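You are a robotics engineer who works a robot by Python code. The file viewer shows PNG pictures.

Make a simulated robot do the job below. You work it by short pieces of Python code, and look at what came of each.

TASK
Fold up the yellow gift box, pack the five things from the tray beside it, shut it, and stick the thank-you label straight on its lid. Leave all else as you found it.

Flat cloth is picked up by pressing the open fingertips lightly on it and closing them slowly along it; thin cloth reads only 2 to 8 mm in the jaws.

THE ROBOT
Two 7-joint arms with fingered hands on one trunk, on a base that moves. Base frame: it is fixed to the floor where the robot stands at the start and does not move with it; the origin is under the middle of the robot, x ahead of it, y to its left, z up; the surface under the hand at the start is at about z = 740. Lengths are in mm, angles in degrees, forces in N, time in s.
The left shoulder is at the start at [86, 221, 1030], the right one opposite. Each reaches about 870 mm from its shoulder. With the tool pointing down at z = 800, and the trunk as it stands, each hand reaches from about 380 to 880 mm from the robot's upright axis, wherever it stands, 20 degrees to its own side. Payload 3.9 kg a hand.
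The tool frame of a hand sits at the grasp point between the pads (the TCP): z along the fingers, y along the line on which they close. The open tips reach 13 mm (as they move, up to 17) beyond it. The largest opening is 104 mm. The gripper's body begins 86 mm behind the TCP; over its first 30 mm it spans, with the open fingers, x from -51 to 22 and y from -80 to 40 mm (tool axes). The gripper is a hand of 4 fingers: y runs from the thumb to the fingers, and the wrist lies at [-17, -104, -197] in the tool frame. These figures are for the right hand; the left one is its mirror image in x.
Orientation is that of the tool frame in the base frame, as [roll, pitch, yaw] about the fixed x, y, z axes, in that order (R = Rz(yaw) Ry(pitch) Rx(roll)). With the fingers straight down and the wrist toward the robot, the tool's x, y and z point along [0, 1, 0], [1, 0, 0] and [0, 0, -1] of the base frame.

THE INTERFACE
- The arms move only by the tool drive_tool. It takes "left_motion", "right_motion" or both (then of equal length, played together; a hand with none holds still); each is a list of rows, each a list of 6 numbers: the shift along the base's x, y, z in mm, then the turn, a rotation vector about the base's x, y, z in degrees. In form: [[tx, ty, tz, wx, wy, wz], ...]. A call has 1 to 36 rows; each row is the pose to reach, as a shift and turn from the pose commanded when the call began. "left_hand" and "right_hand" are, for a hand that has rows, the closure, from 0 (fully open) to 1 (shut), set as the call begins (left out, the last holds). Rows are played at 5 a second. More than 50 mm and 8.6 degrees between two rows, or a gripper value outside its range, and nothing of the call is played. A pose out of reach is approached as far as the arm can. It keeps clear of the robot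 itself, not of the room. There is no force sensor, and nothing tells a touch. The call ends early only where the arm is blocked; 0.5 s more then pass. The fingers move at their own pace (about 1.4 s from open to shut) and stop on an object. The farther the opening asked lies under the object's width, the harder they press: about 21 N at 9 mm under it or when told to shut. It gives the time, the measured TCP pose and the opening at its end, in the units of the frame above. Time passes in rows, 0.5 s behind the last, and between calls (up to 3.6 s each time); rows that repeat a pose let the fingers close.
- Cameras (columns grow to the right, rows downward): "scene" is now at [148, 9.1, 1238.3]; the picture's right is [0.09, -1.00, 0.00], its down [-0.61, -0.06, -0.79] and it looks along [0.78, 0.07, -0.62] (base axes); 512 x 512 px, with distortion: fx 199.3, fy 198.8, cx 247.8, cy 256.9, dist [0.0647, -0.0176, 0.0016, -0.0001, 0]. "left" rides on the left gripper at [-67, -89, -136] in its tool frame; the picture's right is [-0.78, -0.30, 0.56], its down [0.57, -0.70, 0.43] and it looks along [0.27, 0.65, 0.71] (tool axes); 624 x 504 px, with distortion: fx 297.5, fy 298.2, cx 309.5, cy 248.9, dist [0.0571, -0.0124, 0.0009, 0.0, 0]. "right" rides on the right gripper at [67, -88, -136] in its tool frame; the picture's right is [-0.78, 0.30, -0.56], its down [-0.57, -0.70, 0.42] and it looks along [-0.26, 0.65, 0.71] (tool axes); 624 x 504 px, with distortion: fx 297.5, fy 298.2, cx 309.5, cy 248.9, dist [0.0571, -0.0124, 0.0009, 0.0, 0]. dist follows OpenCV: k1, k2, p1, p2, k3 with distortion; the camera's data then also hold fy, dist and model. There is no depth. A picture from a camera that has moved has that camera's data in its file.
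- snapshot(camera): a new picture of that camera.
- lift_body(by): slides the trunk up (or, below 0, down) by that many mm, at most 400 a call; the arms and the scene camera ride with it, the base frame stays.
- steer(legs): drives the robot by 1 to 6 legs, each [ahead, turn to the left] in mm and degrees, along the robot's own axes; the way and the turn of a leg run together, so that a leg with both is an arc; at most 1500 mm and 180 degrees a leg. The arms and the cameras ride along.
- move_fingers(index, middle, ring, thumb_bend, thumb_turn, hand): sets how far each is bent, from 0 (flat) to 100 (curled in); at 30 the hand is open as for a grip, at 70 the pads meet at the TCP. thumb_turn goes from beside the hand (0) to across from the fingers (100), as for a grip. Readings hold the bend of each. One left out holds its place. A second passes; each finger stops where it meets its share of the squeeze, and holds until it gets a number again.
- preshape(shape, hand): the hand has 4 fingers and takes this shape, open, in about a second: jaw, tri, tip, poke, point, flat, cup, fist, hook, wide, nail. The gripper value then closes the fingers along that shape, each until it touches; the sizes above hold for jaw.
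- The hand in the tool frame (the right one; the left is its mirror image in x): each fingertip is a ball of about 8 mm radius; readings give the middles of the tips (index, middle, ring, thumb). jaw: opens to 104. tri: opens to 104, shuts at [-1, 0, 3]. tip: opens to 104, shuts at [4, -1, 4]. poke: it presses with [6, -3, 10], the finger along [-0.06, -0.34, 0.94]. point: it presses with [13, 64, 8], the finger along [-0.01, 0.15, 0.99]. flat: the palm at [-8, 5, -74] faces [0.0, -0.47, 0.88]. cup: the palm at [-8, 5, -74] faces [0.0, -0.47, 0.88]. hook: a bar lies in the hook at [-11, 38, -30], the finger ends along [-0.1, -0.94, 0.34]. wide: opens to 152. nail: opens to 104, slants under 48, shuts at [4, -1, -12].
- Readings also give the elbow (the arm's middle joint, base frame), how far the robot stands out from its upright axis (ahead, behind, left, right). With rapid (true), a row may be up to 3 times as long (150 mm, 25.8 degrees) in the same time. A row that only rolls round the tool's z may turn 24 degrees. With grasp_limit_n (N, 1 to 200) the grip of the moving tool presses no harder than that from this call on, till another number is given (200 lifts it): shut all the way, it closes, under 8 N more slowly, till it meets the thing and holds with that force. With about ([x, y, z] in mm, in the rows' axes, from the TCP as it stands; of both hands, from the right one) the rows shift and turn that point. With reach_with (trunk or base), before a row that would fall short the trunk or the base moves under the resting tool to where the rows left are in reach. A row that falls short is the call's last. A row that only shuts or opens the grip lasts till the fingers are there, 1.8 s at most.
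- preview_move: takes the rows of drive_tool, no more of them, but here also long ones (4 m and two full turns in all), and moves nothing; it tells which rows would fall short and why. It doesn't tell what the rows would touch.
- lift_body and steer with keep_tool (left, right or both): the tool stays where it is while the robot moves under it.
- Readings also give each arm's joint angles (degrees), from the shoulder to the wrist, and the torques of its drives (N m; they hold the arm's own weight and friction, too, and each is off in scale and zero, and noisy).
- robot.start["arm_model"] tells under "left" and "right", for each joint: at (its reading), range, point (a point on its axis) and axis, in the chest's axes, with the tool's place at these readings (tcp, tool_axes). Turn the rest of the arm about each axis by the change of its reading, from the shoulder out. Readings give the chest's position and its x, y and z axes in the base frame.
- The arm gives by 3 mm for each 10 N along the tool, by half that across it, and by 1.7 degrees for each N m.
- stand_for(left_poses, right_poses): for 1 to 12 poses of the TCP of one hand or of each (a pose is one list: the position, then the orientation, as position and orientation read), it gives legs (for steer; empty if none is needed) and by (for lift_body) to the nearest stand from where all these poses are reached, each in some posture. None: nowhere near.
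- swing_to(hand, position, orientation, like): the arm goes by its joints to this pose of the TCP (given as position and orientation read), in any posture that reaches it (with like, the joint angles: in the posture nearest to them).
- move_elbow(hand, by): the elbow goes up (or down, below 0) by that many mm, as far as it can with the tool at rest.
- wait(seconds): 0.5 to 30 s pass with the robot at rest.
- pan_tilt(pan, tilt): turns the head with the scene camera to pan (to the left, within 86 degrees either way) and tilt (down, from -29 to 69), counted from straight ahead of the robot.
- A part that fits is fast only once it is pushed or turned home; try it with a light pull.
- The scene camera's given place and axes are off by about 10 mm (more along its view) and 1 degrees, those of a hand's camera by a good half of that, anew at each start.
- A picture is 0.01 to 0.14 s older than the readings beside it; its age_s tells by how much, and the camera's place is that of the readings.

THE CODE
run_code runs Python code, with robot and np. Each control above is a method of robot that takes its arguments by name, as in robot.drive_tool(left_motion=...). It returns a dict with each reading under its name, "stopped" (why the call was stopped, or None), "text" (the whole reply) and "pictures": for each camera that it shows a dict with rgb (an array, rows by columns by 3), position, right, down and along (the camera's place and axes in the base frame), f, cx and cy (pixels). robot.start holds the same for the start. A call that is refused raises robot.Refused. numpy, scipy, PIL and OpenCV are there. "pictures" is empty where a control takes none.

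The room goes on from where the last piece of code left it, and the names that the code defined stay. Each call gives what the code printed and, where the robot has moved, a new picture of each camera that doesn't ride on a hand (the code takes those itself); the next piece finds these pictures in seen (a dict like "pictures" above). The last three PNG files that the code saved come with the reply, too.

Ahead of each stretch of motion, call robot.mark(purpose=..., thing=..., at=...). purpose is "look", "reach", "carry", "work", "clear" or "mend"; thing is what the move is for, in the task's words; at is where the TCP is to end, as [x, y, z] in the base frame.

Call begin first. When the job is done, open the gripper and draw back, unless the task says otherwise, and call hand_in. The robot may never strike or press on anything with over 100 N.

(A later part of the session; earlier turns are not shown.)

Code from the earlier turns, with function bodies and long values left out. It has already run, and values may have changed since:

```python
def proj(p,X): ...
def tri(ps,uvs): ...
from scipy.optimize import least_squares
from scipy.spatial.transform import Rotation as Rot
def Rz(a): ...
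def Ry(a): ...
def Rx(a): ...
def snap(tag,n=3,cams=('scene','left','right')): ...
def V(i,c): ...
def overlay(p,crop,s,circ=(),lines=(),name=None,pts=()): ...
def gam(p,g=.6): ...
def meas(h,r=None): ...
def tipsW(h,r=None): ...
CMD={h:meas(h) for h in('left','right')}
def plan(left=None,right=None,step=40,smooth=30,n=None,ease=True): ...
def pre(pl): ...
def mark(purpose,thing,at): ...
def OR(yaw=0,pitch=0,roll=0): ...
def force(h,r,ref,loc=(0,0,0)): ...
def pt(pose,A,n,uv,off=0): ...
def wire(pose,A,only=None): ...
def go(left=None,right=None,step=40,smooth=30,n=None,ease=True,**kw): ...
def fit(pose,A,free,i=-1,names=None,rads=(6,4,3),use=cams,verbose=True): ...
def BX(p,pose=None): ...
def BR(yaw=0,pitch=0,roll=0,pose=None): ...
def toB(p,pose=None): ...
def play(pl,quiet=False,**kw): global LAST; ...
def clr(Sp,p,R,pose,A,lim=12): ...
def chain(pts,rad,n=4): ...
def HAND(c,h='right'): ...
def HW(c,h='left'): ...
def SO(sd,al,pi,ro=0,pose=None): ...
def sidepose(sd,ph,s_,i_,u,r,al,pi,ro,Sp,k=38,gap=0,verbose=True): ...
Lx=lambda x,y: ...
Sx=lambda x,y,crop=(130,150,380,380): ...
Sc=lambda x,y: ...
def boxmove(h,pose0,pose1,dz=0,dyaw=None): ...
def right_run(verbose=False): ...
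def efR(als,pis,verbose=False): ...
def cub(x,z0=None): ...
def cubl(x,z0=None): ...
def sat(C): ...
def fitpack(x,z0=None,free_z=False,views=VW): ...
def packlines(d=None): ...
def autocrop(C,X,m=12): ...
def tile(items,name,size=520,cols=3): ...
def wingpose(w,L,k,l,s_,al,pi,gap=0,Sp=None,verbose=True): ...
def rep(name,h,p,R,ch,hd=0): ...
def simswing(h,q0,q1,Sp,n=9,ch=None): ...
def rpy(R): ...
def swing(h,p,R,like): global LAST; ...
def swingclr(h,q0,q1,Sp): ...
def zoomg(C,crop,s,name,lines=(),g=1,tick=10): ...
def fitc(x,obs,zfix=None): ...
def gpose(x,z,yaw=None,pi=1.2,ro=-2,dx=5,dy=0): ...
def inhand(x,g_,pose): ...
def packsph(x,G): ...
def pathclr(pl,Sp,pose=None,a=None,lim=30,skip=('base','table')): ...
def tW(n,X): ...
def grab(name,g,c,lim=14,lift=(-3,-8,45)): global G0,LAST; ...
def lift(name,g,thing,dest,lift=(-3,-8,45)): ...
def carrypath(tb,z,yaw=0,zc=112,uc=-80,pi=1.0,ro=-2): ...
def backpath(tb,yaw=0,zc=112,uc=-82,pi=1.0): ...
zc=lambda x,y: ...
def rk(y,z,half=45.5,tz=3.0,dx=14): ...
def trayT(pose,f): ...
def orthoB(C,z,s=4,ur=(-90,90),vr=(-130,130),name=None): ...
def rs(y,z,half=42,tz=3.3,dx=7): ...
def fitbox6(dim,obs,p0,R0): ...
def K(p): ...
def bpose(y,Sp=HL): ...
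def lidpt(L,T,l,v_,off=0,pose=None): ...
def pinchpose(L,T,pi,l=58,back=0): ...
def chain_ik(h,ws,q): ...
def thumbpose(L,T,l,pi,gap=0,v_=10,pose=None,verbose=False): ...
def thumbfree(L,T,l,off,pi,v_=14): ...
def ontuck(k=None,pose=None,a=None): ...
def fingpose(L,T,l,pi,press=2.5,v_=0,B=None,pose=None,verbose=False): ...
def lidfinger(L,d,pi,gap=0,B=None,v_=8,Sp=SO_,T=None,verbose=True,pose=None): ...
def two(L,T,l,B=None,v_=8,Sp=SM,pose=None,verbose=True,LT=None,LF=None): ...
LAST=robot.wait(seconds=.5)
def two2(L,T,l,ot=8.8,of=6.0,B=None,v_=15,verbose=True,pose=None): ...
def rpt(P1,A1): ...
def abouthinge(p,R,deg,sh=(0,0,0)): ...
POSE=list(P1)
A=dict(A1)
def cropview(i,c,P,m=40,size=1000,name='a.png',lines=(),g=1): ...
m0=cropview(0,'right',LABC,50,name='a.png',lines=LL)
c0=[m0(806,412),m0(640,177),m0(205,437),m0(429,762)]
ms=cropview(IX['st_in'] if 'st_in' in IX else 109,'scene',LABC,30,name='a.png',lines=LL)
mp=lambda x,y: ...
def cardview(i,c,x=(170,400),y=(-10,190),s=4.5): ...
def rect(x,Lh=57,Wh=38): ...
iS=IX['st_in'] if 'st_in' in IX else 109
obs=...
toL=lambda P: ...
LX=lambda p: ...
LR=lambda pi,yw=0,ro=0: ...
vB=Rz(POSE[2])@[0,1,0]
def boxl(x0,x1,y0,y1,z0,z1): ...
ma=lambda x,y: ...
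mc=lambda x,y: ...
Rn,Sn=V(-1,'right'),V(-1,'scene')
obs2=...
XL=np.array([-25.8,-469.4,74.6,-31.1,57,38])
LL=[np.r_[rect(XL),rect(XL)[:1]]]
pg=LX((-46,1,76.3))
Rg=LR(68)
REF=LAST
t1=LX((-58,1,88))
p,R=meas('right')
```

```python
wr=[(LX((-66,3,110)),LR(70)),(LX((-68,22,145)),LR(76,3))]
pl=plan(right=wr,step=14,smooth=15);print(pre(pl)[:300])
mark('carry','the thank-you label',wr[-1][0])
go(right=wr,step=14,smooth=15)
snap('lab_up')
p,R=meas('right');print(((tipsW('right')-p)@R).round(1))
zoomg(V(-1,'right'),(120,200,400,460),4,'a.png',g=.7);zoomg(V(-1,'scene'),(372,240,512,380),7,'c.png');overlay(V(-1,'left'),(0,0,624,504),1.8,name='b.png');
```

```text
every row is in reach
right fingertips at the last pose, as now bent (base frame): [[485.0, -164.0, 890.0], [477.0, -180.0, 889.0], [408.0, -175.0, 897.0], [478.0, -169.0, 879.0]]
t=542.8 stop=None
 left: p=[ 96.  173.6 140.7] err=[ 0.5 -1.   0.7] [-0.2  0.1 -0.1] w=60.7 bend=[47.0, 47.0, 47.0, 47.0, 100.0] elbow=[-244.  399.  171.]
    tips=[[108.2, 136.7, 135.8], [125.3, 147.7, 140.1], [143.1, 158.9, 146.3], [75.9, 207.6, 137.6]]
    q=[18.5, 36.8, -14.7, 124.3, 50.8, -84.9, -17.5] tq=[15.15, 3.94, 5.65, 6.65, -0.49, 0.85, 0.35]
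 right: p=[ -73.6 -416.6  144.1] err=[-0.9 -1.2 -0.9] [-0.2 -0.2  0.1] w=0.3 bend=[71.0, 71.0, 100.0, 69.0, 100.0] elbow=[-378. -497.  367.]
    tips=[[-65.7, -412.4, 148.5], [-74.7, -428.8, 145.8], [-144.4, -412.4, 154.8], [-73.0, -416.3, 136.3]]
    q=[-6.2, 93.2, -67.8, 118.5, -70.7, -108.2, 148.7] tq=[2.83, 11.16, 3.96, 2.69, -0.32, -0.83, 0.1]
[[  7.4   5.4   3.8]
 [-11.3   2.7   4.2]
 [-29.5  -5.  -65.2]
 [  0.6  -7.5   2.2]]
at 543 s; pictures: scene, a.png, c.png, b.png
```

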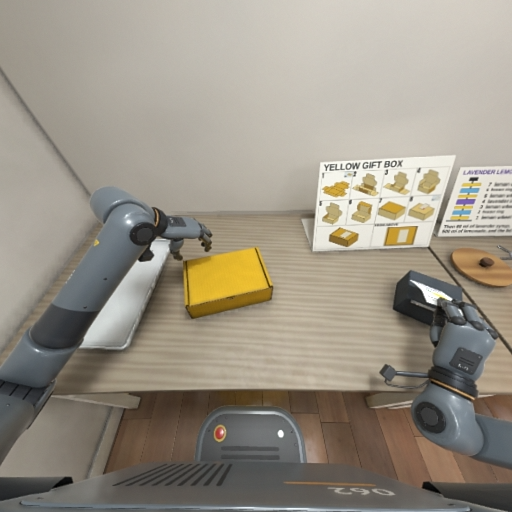

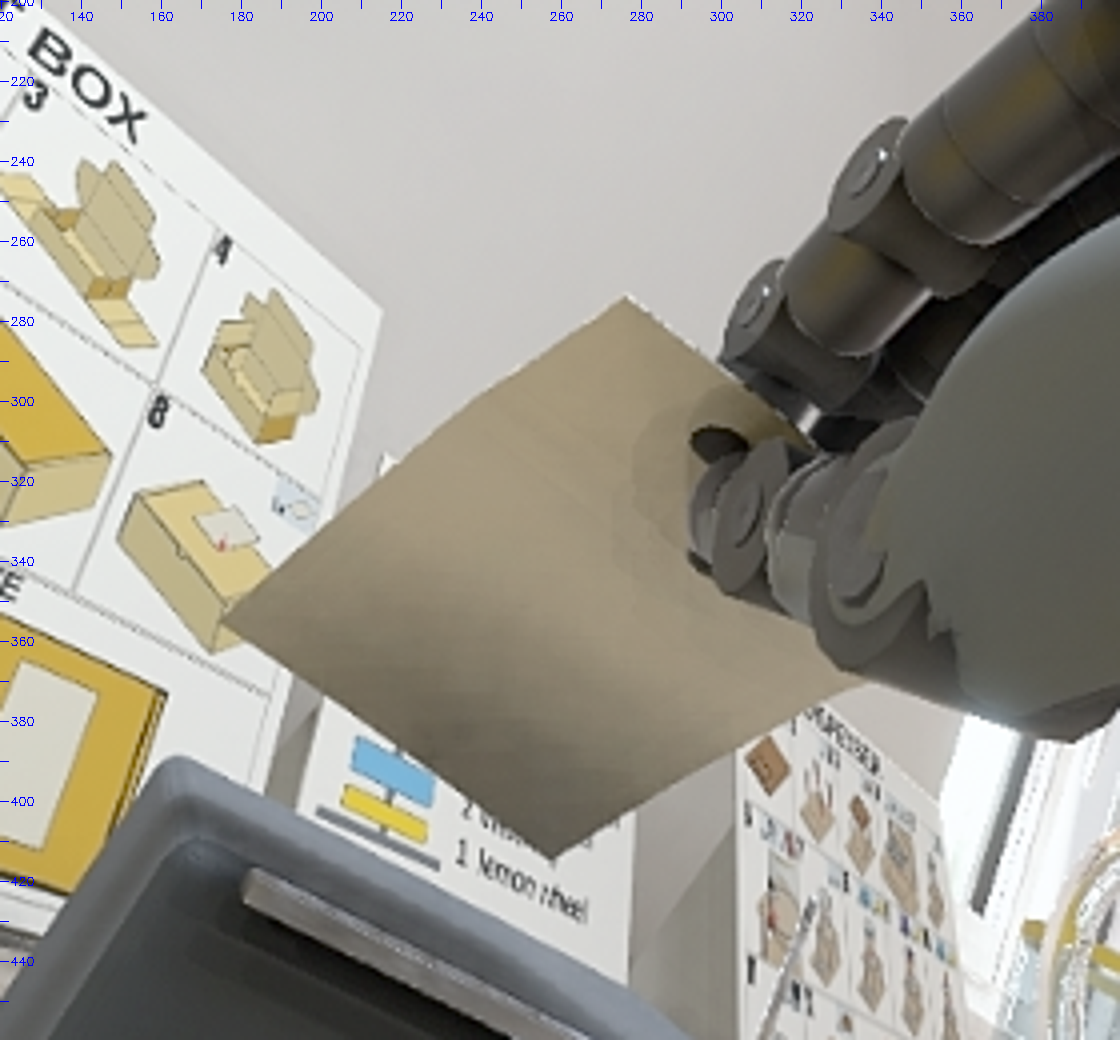

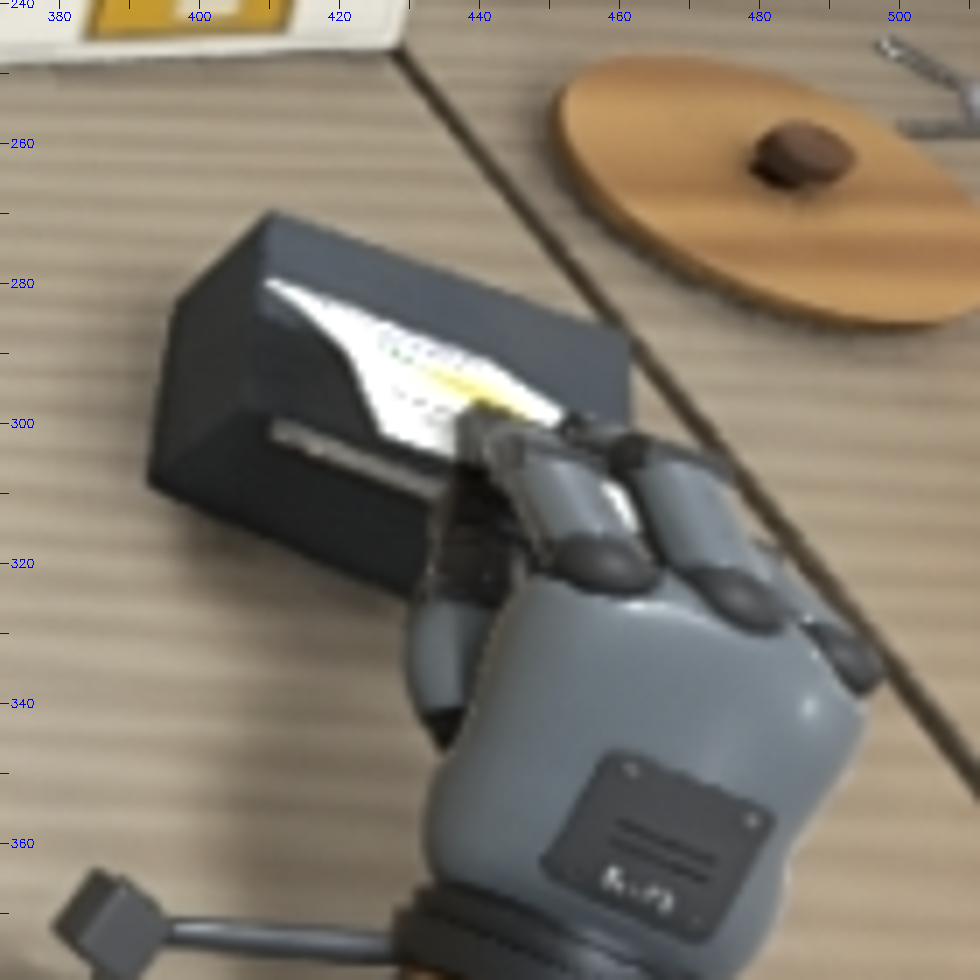

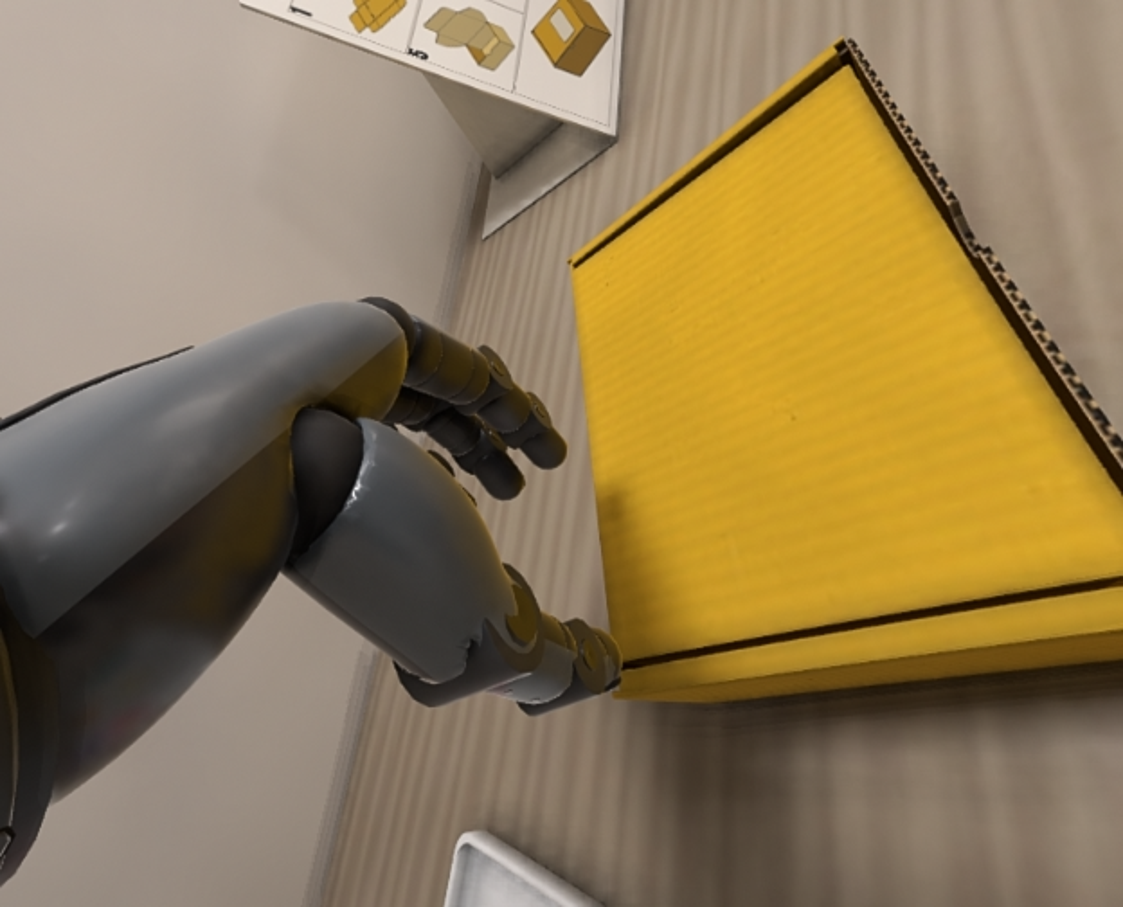

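```python
ma=lambda x,y:np.array([(x+.5)/4-.5+120,(y+.5)/4-.5+200]);mc=lambda x,y:np.array([(x+.5)/7-.5+372,(y+.5)/7-.5+240])
NS=4
def lab(x,p,R,ns=NS):
    # x: near-edge middle (tool xyz), tilt, yaw, roll (rel. to the tool's xz plane), then bends; returns left and right edge nodes in W
    T0=np.array([[0,1,0],[0,0,1],[1,0,0.]])   # columns: along=tool z, left=tool x, up=tool y
    Q=R@T0@Ry(x[3])@Rz(x[4])@Rx(x[5]);c=p+R@np.array(x[:3]);Lp=[];Rp=[]
    for k in range(ns+1):
        Lp.append(c+38*Q[:,1]);Rp.append(c-38*Q[:,1])
        if k<ns:
            if k>0:Q=Q@Ry(x[5+k])
            c=c+114/ns*Q[:,0]
    return np.array(Lp),np.array(Rp)
def labl(x,p,R):
    a,b=lab(x,p,R);return [np.r_[a,b[::-1],a[:1]]]+[[a[k],b[k]] for k in range(1,NS)]
def segd(C,Pl,uv):
    Q=np.concatenate([np.linspace(Pl[i],Pl[i+1],30) for i in range(len(Pl)-1)]);u=proj(C,Q);d=np.linalg.norm(u-uv,axis=1);k=min(d.argmin(),len(u)-2);k-=(k%30==29)
    t=u[k+1]-u[k];t/=np.linalg.norm(t)+1e-9;return (uv-u[k])@[t[1],-t[0]]
Rn,Sn=V(-1,'right'),V(-1,'scene');p,R=meas('right')
def f(x):
    a,b=lab(x,p,R)
    r=[proj(Rn,a[0])[0]-ma(628,296),proj(Rn,a[-1])[0]-ma(222,625),proj(Rn,b[-1])[0]-ma(553,860),.6*(proj(Sn,a[-1])[0]-mc(262,283)),.6*(proj(Sn,a[0])[0]-mc(383,435))]
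    r+=[[segd(Rn,b,ma(858,688)),segd(Rn,b,ma(700,768)),segd(Rn,a,ma(475,398)),segd(Rn,a,ma(350,505)),segd(Rn,a,ma(550,346)),segd(Rn,[a[0],b[0]],ma(800,432)),.6*segd(Sn,a,mc(345,350))]]
    return np.concatenate(r+[np.array(x[6:])*.02])
s=least_squares(f,[0,0,-10,5,0,0,5,3,1]);XH=s.x;print(XH.round(1),s.fun.round(1))
a,b=lab(XH,p,R);print(((a+b)/2-p)@Rz(XL[3]+3));print(a[-1]-b[-1])
zoomg(Rn,(120,200,400,460),4,'a.png',g=.7,lines=labl(XH,p,R));zoomg(Sn,(372,240,512,380),7,'c.png',lines=labl(XH,p,R))
```

```text
[-2.4 -0.2 -8.9  0.7  3.1  4.6  8.6 12.6 -0.5] [ 0.7 -0.9 -0.9 -0.1  1.1 -0.  -0.2 -0.9 -0.2 -0.6  0.   0.1 -0.4 -0.1  0.1  1.3  0.   0.2  0.3 -0. ]
[[ -8.7290302   -2.46579026   1.91670618]
 [ 18.82568045  -0.8722419   -5.18600629]
 [ 44.99155585   1.03818631 -16.31916527]
 [ 68.08169366   3.33258187 -32.86701361]
 [ 91.31047724   5.61425513 -49.22144973]]
[33.3278794  67.9586246   6.84673621]
at 543 s; pictures: a.png, c.png
```

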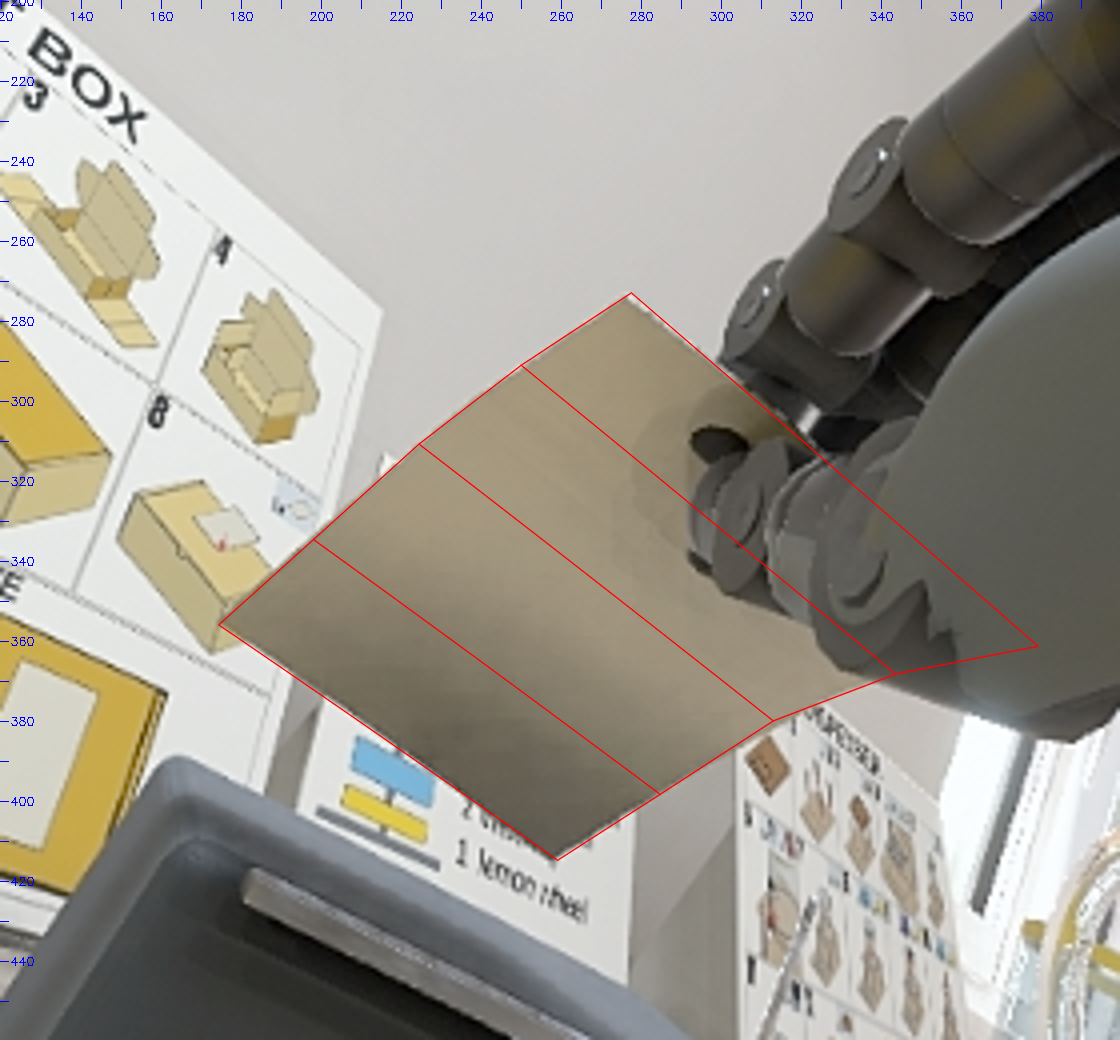

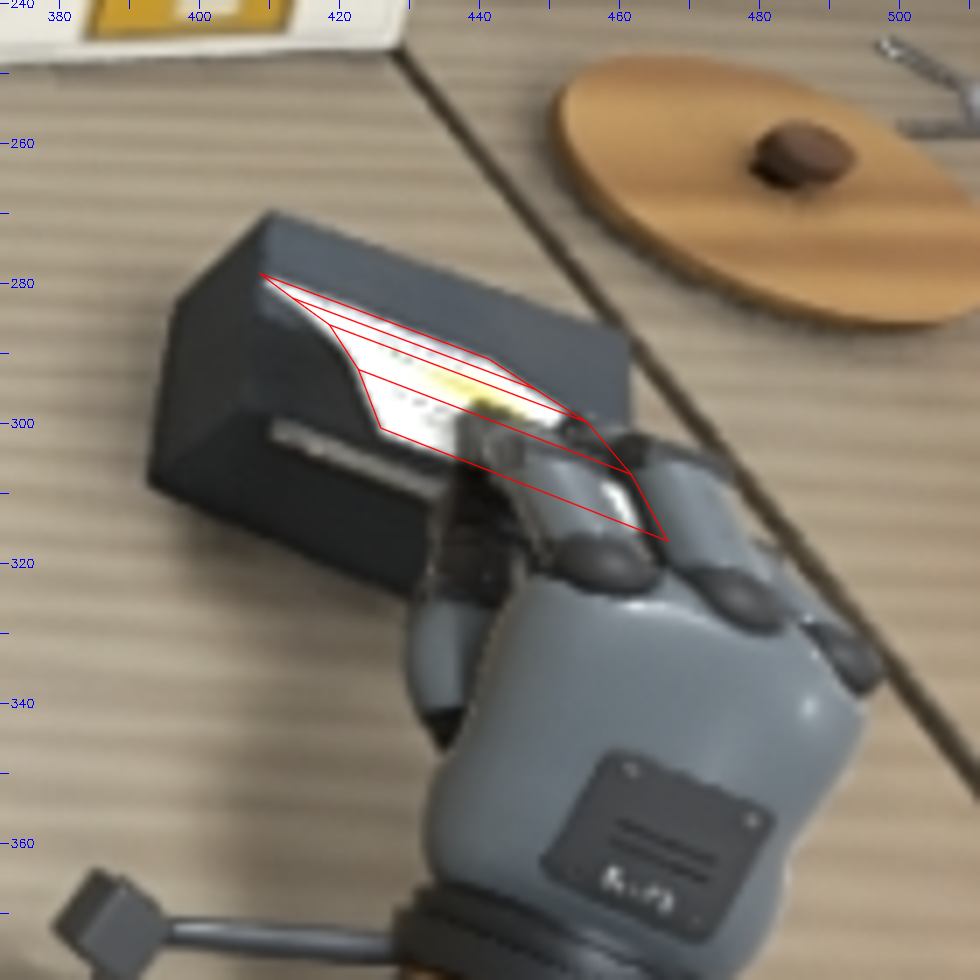

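```python
print(toB(pt(POSE,A,'L',(160,0),-1.7)).round(1),toB(pt(POSE,A,'L',(314,0),-1.7)).round(1))
def labpose(x,pi,far):
    # hand pose at pitch pi with the label's width axis along the box's v and the far edge's middle at far (box frame)
    R0=BR(0,pi);a,b=lab(x,np.zeros(3),R0);w=(a[-1]-b[-1])/76
    ax=np.cross(w,vB);Q=Rot.from_rotvec(ax/np.linalg.norm(ax)*np.arcsin(np.linalg.norm(ax))).as_matrix();R=Q@R0
    a,b=lab(x,np.zeros(3),R);return BX(far)-(a[-1]+b[-1])/2,R
ph,Rh=labpose(XH,74,(56,-19.7,106));print(toB(ph).round(1),(Rz(POSE[2]).T@Rh).round(2))
wr=[(np.array([-25,-330,152.]),OR(-18,76)),(np.array([25,-190,160.]),OR(-2,76,-2)),(ph+[0,0,4]-70*vB,Rh),(ph,Rh)]
pl=plan(right=wr,step=30,smooth=50);print(len(pl['right']),pre(pl)[:300])
q=chain_ik('right',pl['right'][::2]+pl['right'][-1:],LAST['right_joint angles'])
print([round(float(min(lab(XH,p_,R_)[1][:,2])),0) for p_,R_ in pl['right']]);print(pathclr(pl['right'],HAND(1),skip=('base',),lim=80))
```

```text
[77.3 -0.  83.8] [-76.6   0.   80.7]
[-33.3 -17.7 159. ] [[ 0.03  0.28  0.96]
 [ 1.    0.08 -0.05]
 [-0.09  0.96 -0.27]]
20 every row is in reach
right fingertips at the last pose, as now bent (base frame): [[522.0, 324.0, 903.0], [528.0, 307.0, 903.0], [470.0, 267.0, 917.0], [520.0, 314.0, 892.0]]
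   [-242. -444.  146.] [  -6.   92.  -68.  119.  -71. -107.  148.] 0.1 el [-373. -496.  368.]
   [-211. -412.  149.] [  -2.   89.  -67.  119.  -75. -103.  144.] 0.0 el [-367. -494.  352.]
   [-176. -369.  153.] [  2.  85. -67. 120. -78. -98. 139.] 0.0 el [-356. -491.  330.]
   [-145. -324.  156.] [  6.  79. -68. 120. -81. -92. 134.] 0.0 el [-343. -484.  305.]
   [-114. -277.  159.] [ 10.  73. -69. 119. -83. -87. 130.] 0.0 el [-326. -473.  279.]
   [ -89. -228.  160.] [ 14.  67. -70. 118. -85. -82. 126.] 0.0 el [-308. -458.  254.]
   [ -69. -177.  161.] [ 18.  61. -72. 117. -86. -77. 121.] 0.0 el [-288. -439.  231.]
   [ -48. -126.  162.] [ 22.  54. -73. 114. -86. -72. 118.] 0.0 el [-266. -416.  211.]
   [-34. -73. 162.] [ 24.  46. -75. 111. -85. -69. 113.] 0.0 el [-246. -385.  190.]
   [-33. -29. 160.] [ 25.  38. -76. 107. -85. -70. 108.] 0.0 el [-239. -351.  168.]
   [-33. -18. 159.] [ 25.  36. -77. 106. -86. -70. 107.] 0.3 el [-237. -341.  162.]
[93.0, 94.0, 96.0, 98.0, 100.0, 101.0, 103.0, 104.0, 106.0, 107.0, 108.0, 108.0, 109.0, 109.0, 110.0, 110.0, 109.0, 108.0, 107.0, 106.0]
{'table': (52.9, 63, 4), 'F': (48.0, 43, 19), 'oR': (50.6, 45, 14), 'sR': (50.1, 46, 14), 'iR': (51.6, 46, 14), 'eFR': (54.3, 45, 14), 'L': (50.6, 44, 19), 'T': (51.4, 44, 19), 'wR': (56.8, 46, 15)}
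at 543 s; pictures: scene
```

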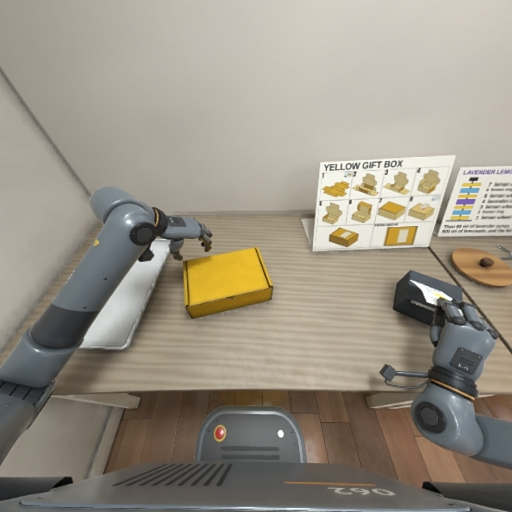

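```python
pl=plan(left=[(BX((48,72,135)),BR(-72,0,5))],right=wr,step=30,smooth=50)
mark('carry','the thank-you label',ph)
play(pl,left_hand=.97)
snap('lab_hover')
p,R=meas('right');LL=labl(XH,p,R)
TG=[[BX((a_,b_,82.5+a_*.02)) for a_,b_ in[(57,-57.7),(57,18.3),(-57,18.3),(-57,-57.7),(57,-57.7)]]]
overlay(gam(V(-1,'right'),.8),(0,0,624,504),1.8,lines=LL+TG,name='a.png');overlay(V(-1,'left'),(0,0,624,504),1.8,lines=LL+TG,name='b.png');zoomg(V(-1,'scene'),(170,220,300,350),8,'c.png',lines=LL+TG)
```

```text
t=547.4 stop=None
 left: p=[ 90.3 165.3 135.6] err=[-0.3  0.1  0.6] [ 0.2  0.1 -0.1] w=3.7 bend=[69.0, 68.0, 68.0, 69.0, 100.0] elbow=[-245.  390.  169.]
    tips=[[89.4, 152.5, 130.3], [106.0, 163.9, 132.8], [121.4, 173.2, 137.8], [84.2, 174.8, 132.5]]
    q=[19.2, 35.6, -14.6, 122.4, 53.9, -86.2, -16.2] tq=[15.38, 3.78, 5.52, 6.75, -0.44, 0.81, 0.34]
 right: p=[ 33.9  57.9 159.7] err=[ 0.8 -0.7  0.7] [ 0.   0.1 -0. ] w=0.3 bend=[71.0, 71.0, 100.0, 69.0, 100.0] elbow=[-239. -344.  161.]
    tips=[[37.3, 66.5, 163.2], [41.0, 48.0, 162.2], [-22.7, 16.8, 175.6], [34.0, 57.8, 151.9]]
    q=[25.4, 35.4, -76.8, 106.2, -85.5, -70.2, 107.2] tq=[8.29, 0.17, 5.9, 6.56, -0.43, -0.34, 0.17]
at 547 s; pictures: scene, a.png, b.png, c.png
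```

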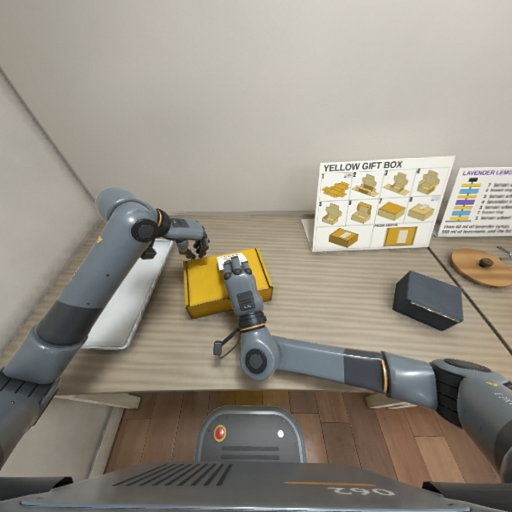

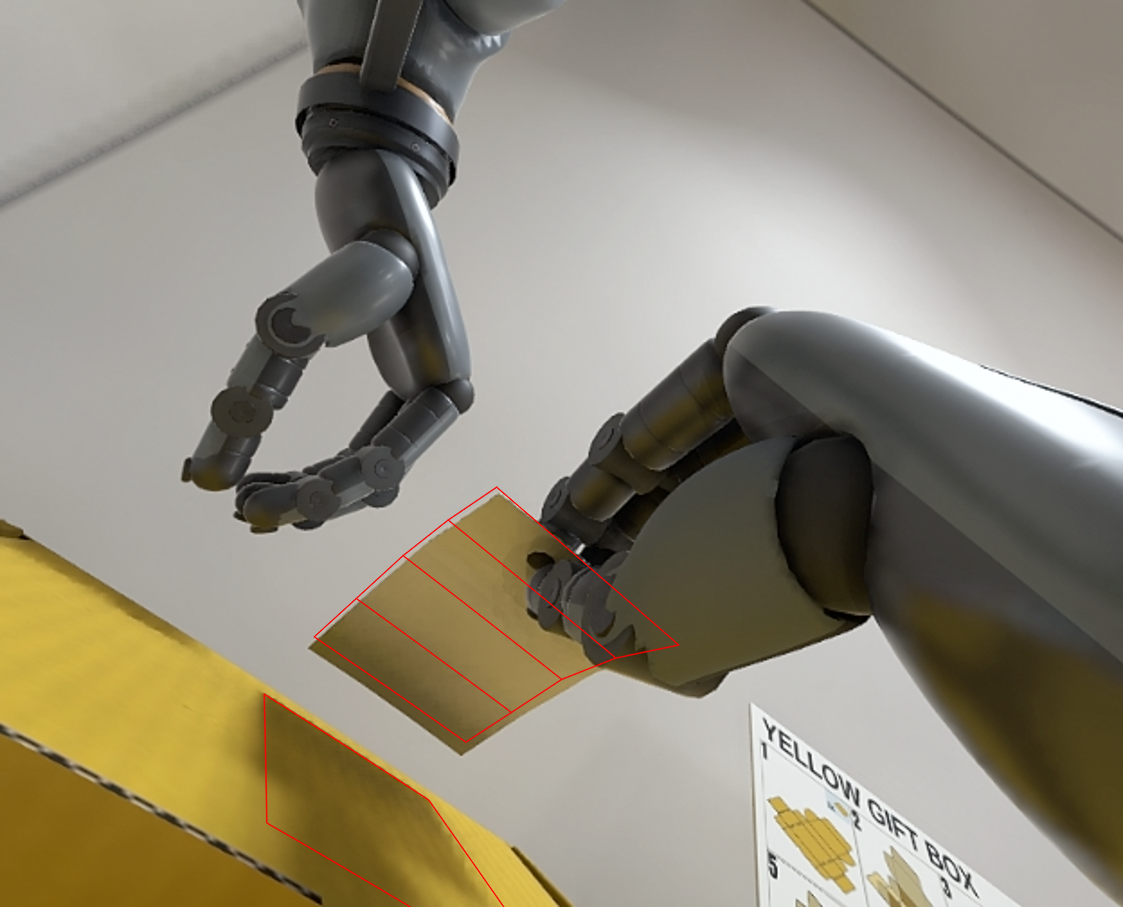

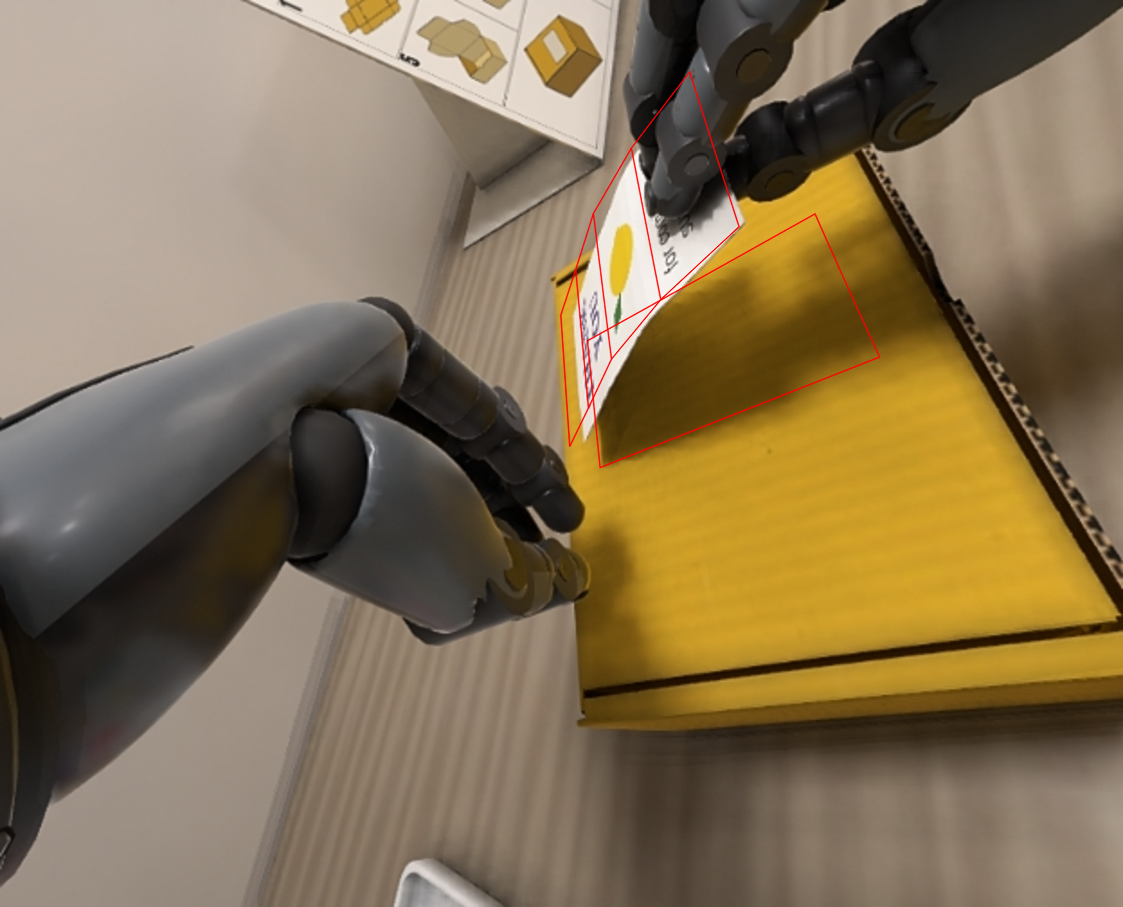

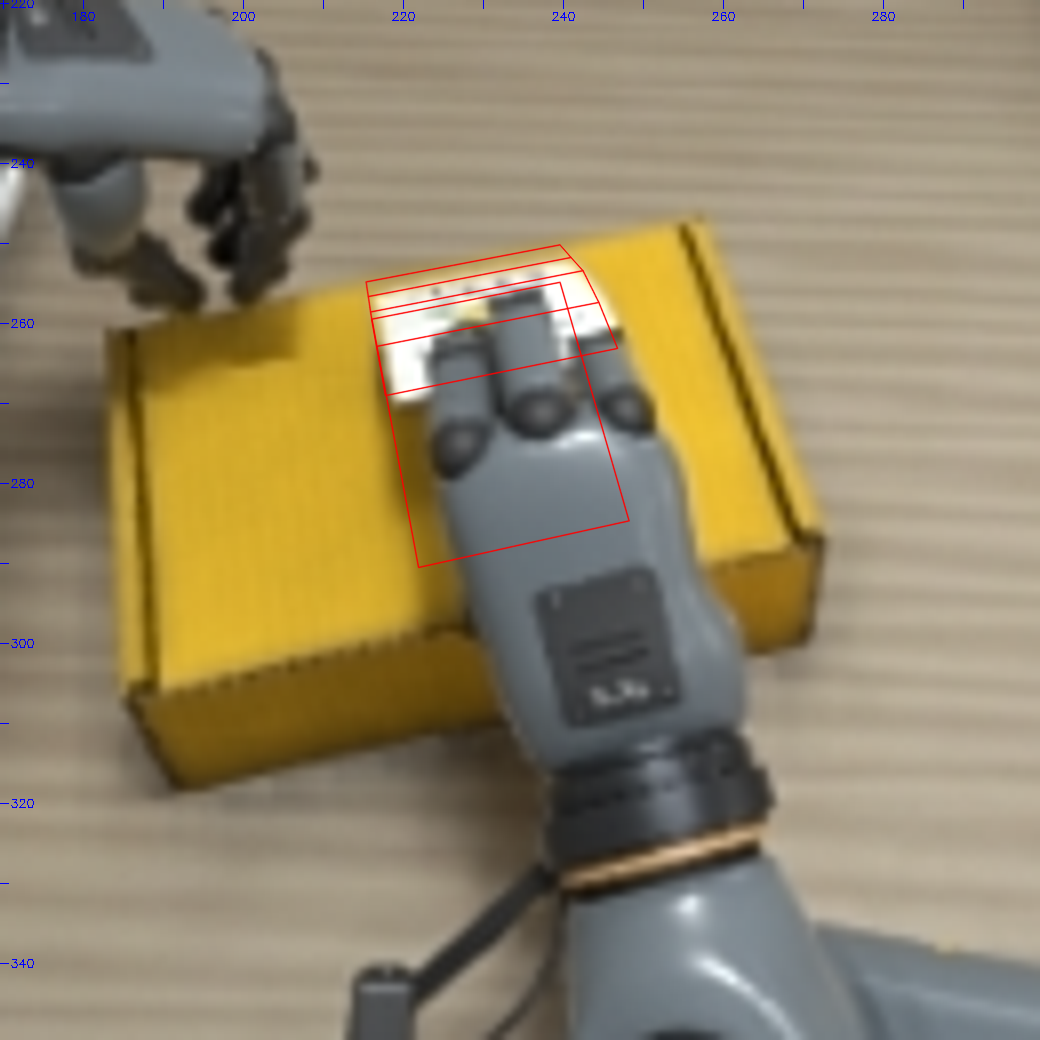

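```python
P1,A1=fit(POSE,A,['u','v','yaw'],rads=(4,3),names=['base','F','B','L','oL','oR','sL','sR'][:6])
P2,A2=fit(POSE,A,['u','v','yaw'],rads=(4,3),names=['base','F','B','L','oL','oR'],use=('left',))
P3,A3=fit(POSE,A,['u','v','yaw'],rads=(4,3),names=['base','F','B','L','oL','oR'],use=('scene',))
mL=zoomg(V(-1,'left'),(290,60,440,260),5.5,'a.png');mR=zoomg(V(-1,'right'),(160,260,360,430),5.5,'b.png',g=.8)
overlay(V(-1,'left'),(280,50,624,420),3,lines=wire(P2,A),name='c.png');
```

```text
{'u': 61.1, 'v': 82.8, 'yaw': 14.1} {'scene': 197, 'left': 175, 'right': 2} med 0.37
{'u': 61.0, 'v': 82.8, 'yaw': 14.1} {'left': 174} med 0.31
{'u': 62.7, 'v': 82.4, 'yaw': 13.8} {'scene': 201} med 0.28
at 547 s; pictures: a.png, b.png, c.png
```

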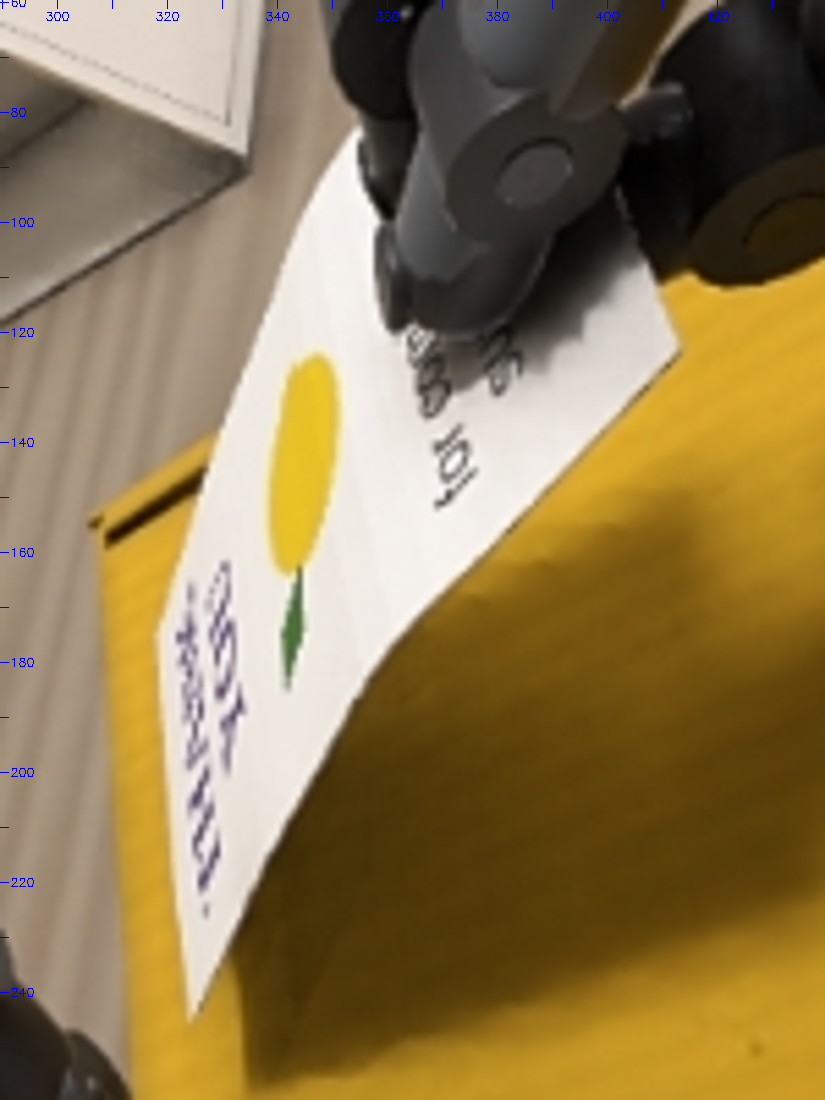

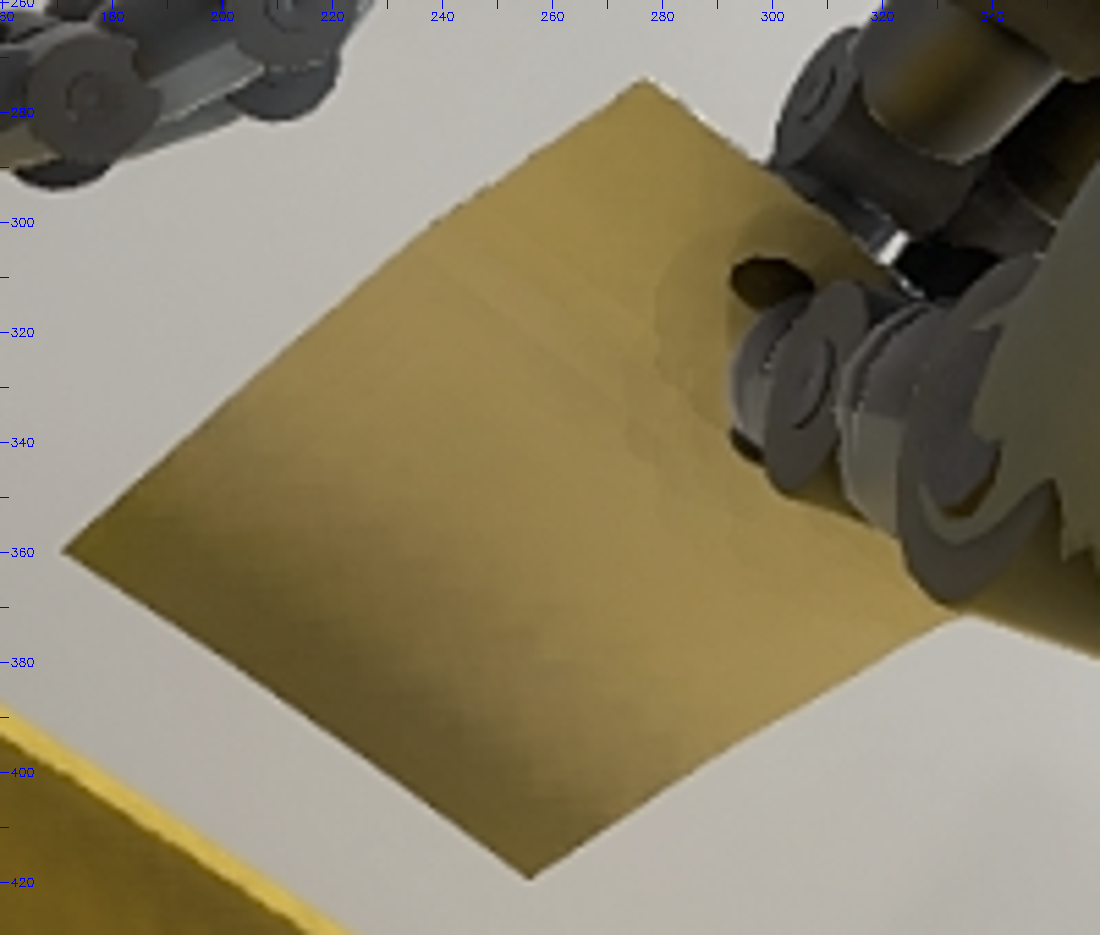

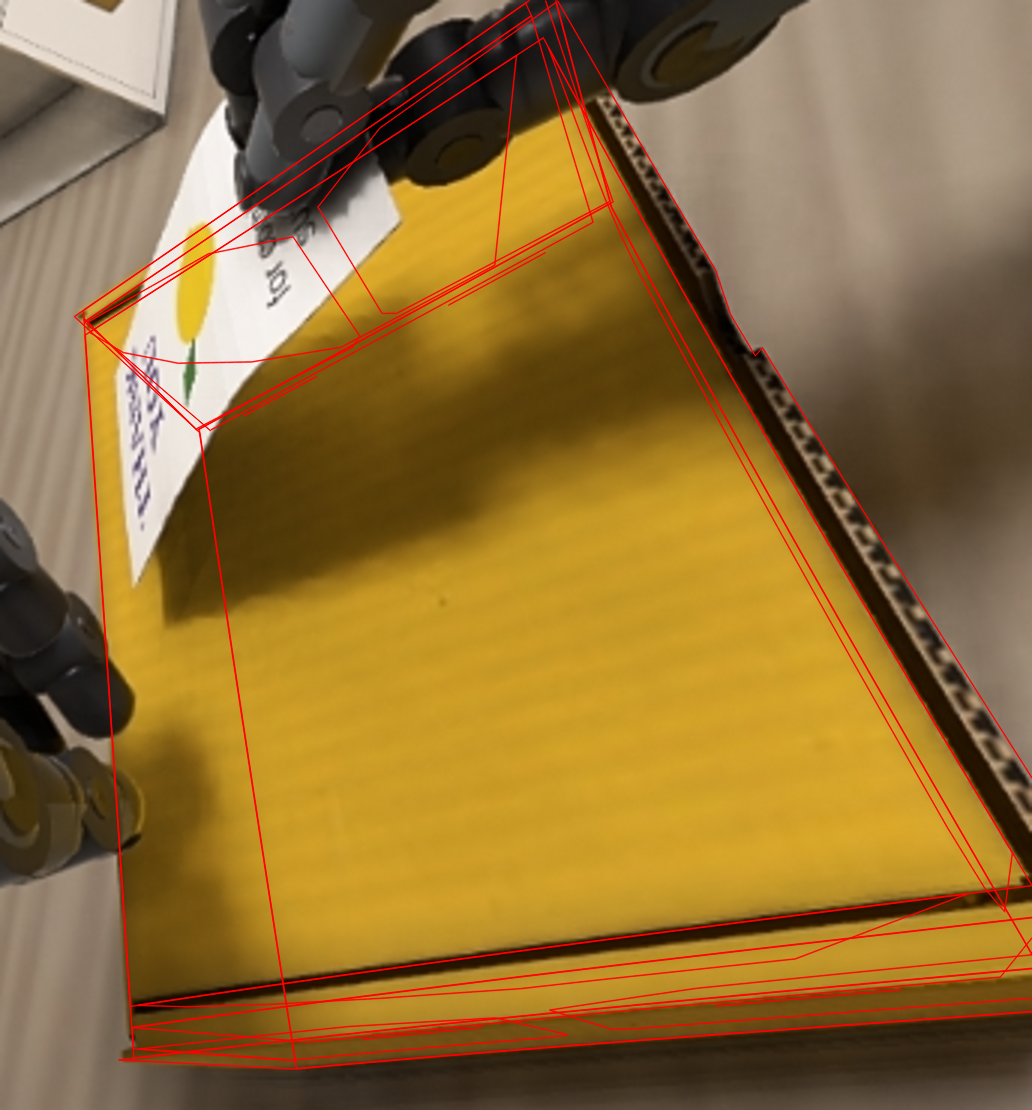

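```python
POSE=list(P1);nB=Rz(POSE[2])@[1,0,0];vB=Rz(POSE[2])@[0,1,0]
Rn,Ln,Sn=V(-1,'right'),V(-1,'left'),V(-1,'scene');p,R=meas('right');mc=lambda x,y:np.array([(x+.5)/8-.5+170,(y+.5)/8-.5+220])
NS=3
def f(x,ns):
    a,b=lab(x[3:],p,R,ns);o=x[:3];aR,bR=a+o,b+o
    r=[proj(Rn,aR[0])[0]-mR(644,77),proj(Rn,aR[-1])[0]-mR(61,551),proj(Rn,bR[-1])[0]-mR(530,881),
       proj(Ln,a[0])[0]-mL(683,349),proj(Ln,a[-1])[0]-mL(190,1026),proj(Ln,b[-1])[0]-mL(156,636),.5*(proj(Sn,a[0])[0]-mc(392,405))]
    r+=[[segd(Rn,bR,mR(960,615)),segd(Rn,bR,mR(750,733)),segd(Rn,aR,mR(440,220)),segd(Rn,aR,mR(250,385)),segd(Rn,aR,mR(540,150)),segd(Rn,[aR[0],bR[0]],mR(770,168)),
         segd(Ln,a,mL(520,527)),segd(Ln,a,mL(385,655)),segd(Ln,a,mL(270,860)),segd(Ln,b,mL(222,420)),segd(Ln,b,mL(300,222)),segd(Ln,b,mL(355,130)),segd(Ln,[a[0],b[0]],mL(635,235))]]
    return np.concatenate(r+[np.array(x[9:])*.02,o*.3])
for ns in(3,4,5,6):
    s=least_squares(f,[0,0,0,-2,0,-9,1,3,4]+[7]*(ns-1),args=(ns,));a,b=lab(s.x[3:],p,R,ns);w=toB(a[-1])-toB(b[-1])
    print(ns,s.x.round(1),round(s.cost,2),'far',toB((a[-1]+b[-1])/2).round(1),'near',toB((a[0]+b[0])/2).round(1),'width axis',w.round(1))
    if ns==3:XH=s.x[3:];print(s.fun.round(1))
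def lab3(x,p,R):return lab(x,p,R,3)
def labl(x,p,R):
    a,b=lab3(x,p,R);return [np.r_[a,b[::-1],a[:1]]]+[[a[k],b[k]] for k in range(1,3)]
zoomg(Ln,(290,60,440,260),5.5,'a.png',lines=labl(XH,p,R));
```

```text
3 [ 0.6  1.4  2.  -5.  -3.  -9.   4.3  3.8  4.2 14.9  4.2] 4.7 far [ 53.8 -22.  100.2] near [-42.  -22.3 159.8] width axis [-0.3 76.  -0.1]
[ 0.8 -0.8 -0.   0.7  0.6 -0.6 -0.4  0.5  0.2  0.7 -0.3  0.1  0.2 -0.3 -0.2 -0.1  0.3  0.3  0.3  1.3  1.4 -0.5  0.1 -0.1 -0.  -0.2  0.9  0.3  0.1  0.2  0.4
  0.6]
4 [  0.7   0.9   1.4  -4.5  -2.5  -9.1   4.6   3.9   4.3   2.6  24.  -11. ] 5.38 far [ 53.  -21.3 100.9] near [-42.  -21.8 160.3] width axis [-0.3 76.   0.1]
5 [ 0.9  1.3  1.8 -4.9 -2.6 -9.1  6.1  3.9  4.1 -2.5 19.4 -0.3  1. ] 4.51 far [ 53.5 -21.8 100.5] near [-42.  -22.2 160.1] width axis [-0.3 76.  -0. ]
6 [ 0.8  1.3  1.7 -4.9 -2.6 -9.1  7.5  4.   4.1 -6.9 19.8 -1.5  2.4  3.9] 3.62 far [ 53.6 -21.8 100.5] near [-42.  -22.2 160.2] width axis [-0.3 76.   0. ]
at 547 s; pictures: a.png
```

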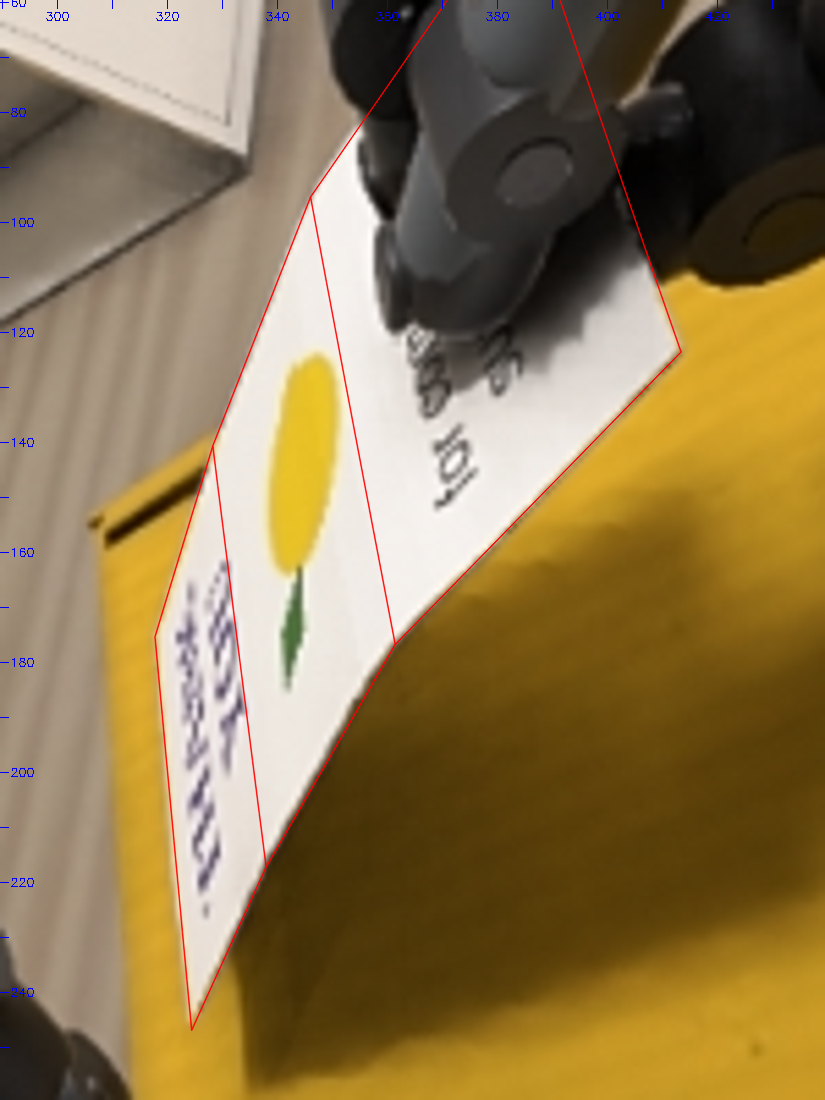

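```python
from scipy.optimize import minimize
pm,Rm=meas('right');a,b=lab3(XH,pm,Rm);N0=(a[0]+b[0])/2;d1=(a[1]-a[0])/38;TH0=np.degrees(np.arcsin(-d1[2]));print(TH0)
pc,Rcmd=CMD['right'];zl=lambda u:82.25+u*.0202
def shapeq(t1,h):
    def nodes(t):return h-38*np.cumsum(np.sin(np.radians([t1,*t])))
    def E(t):
        z=np.r_[h,nodes(t)];return .5*236*(np.radians(t[0]-t1)**2+np.radians(t[1]-t[0])**2)+((z[1:]+z[:-1])/2).sum()
    s=minimize(E,[t1,t1/2],constraints={'type':'ineq','fun':nodes},method='SLSQP',options={'ftol':1e-10,'maxiter':300});return s.x,nodes(s.x)
def laypose(t1,h,du=0,verbose=True):
    t,z=shapeq(t1,h);un=57+du-38*np.cos(np.radians([t1,*t])).sum()
    Q=Rot.from_rotvec(np.radians(t1-TH0)*vB).as_matrix();Nn=BX((un,-19.7,h+zl(35 if h>40 else 10)))
    p=Nn+Q@(pm-N0)+(pc-pm);R=Q@Rcmd
    if verbose:print((t1,h),'angles',t.round(),'nodes',z.round(1),'near u',round(un,1),'TCP',toB(p).round(1),{k:v for k,v in clr(HAND(1),p,R,POSE,A,lim=14).items() if k in 'FL'})
    return p,R
for s_ in[(21,68),(22,61),(24,54),(27,46),(30,39),(33,33),(36,29),(39,26.5)]:laypose(*s_)
```

```text
20.5509329755323
(21, 68) angles [36. 39.] nodes [54.4 32.2  8.1] near u -38.7 TCP [-29.7 -14.1 150.1] {}
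(22, 61) angles [36. 40.] nodes [46.8 24.3  0. ] near u -38.1 TCP [-29.1 -14.1 142.9] {}
(24, 54) angles [31. 30.] nodes [38.5 19.1  0. ] near u -43.2 TCP [-34.2 -14.1 135.6] {}
(27, 46) angles [25. 20.] nodes [28.7 12.7  0. ] near u -47.1 TCP [-38.2 -14.1 127.1] {}
(30, 39) angles [20. 11.] nodes [20.  7.  0.] near u -49.0 TCP [-40.1 -14.1 119.1] {}
(33, 33) angles [16.  3.] nodes [12.3  1.8  0. ] near u -49.4 TCP [-40.6 -14.1 112.6] {'F': (45, 11.3), 'L': (47, 10.8)}
(36, 29) angles [10.  0.] nodes [ 6.7 -0.  -0. ] near u -49.2 TCP [-40.5 -14.1 108.1] {'F': (45, 9.0), 'L': (47, 7.7)}
(39, 26.5) angles [ 4. -0.] nodes [ 2.6 -0.  -0. ] near u -48.4 TCP [-40.  -14.1 105.1] {'F': (46, 8.1), 'L': (47, 6.2)}
at 547 s; pictures: none, as the robot has not moved
```

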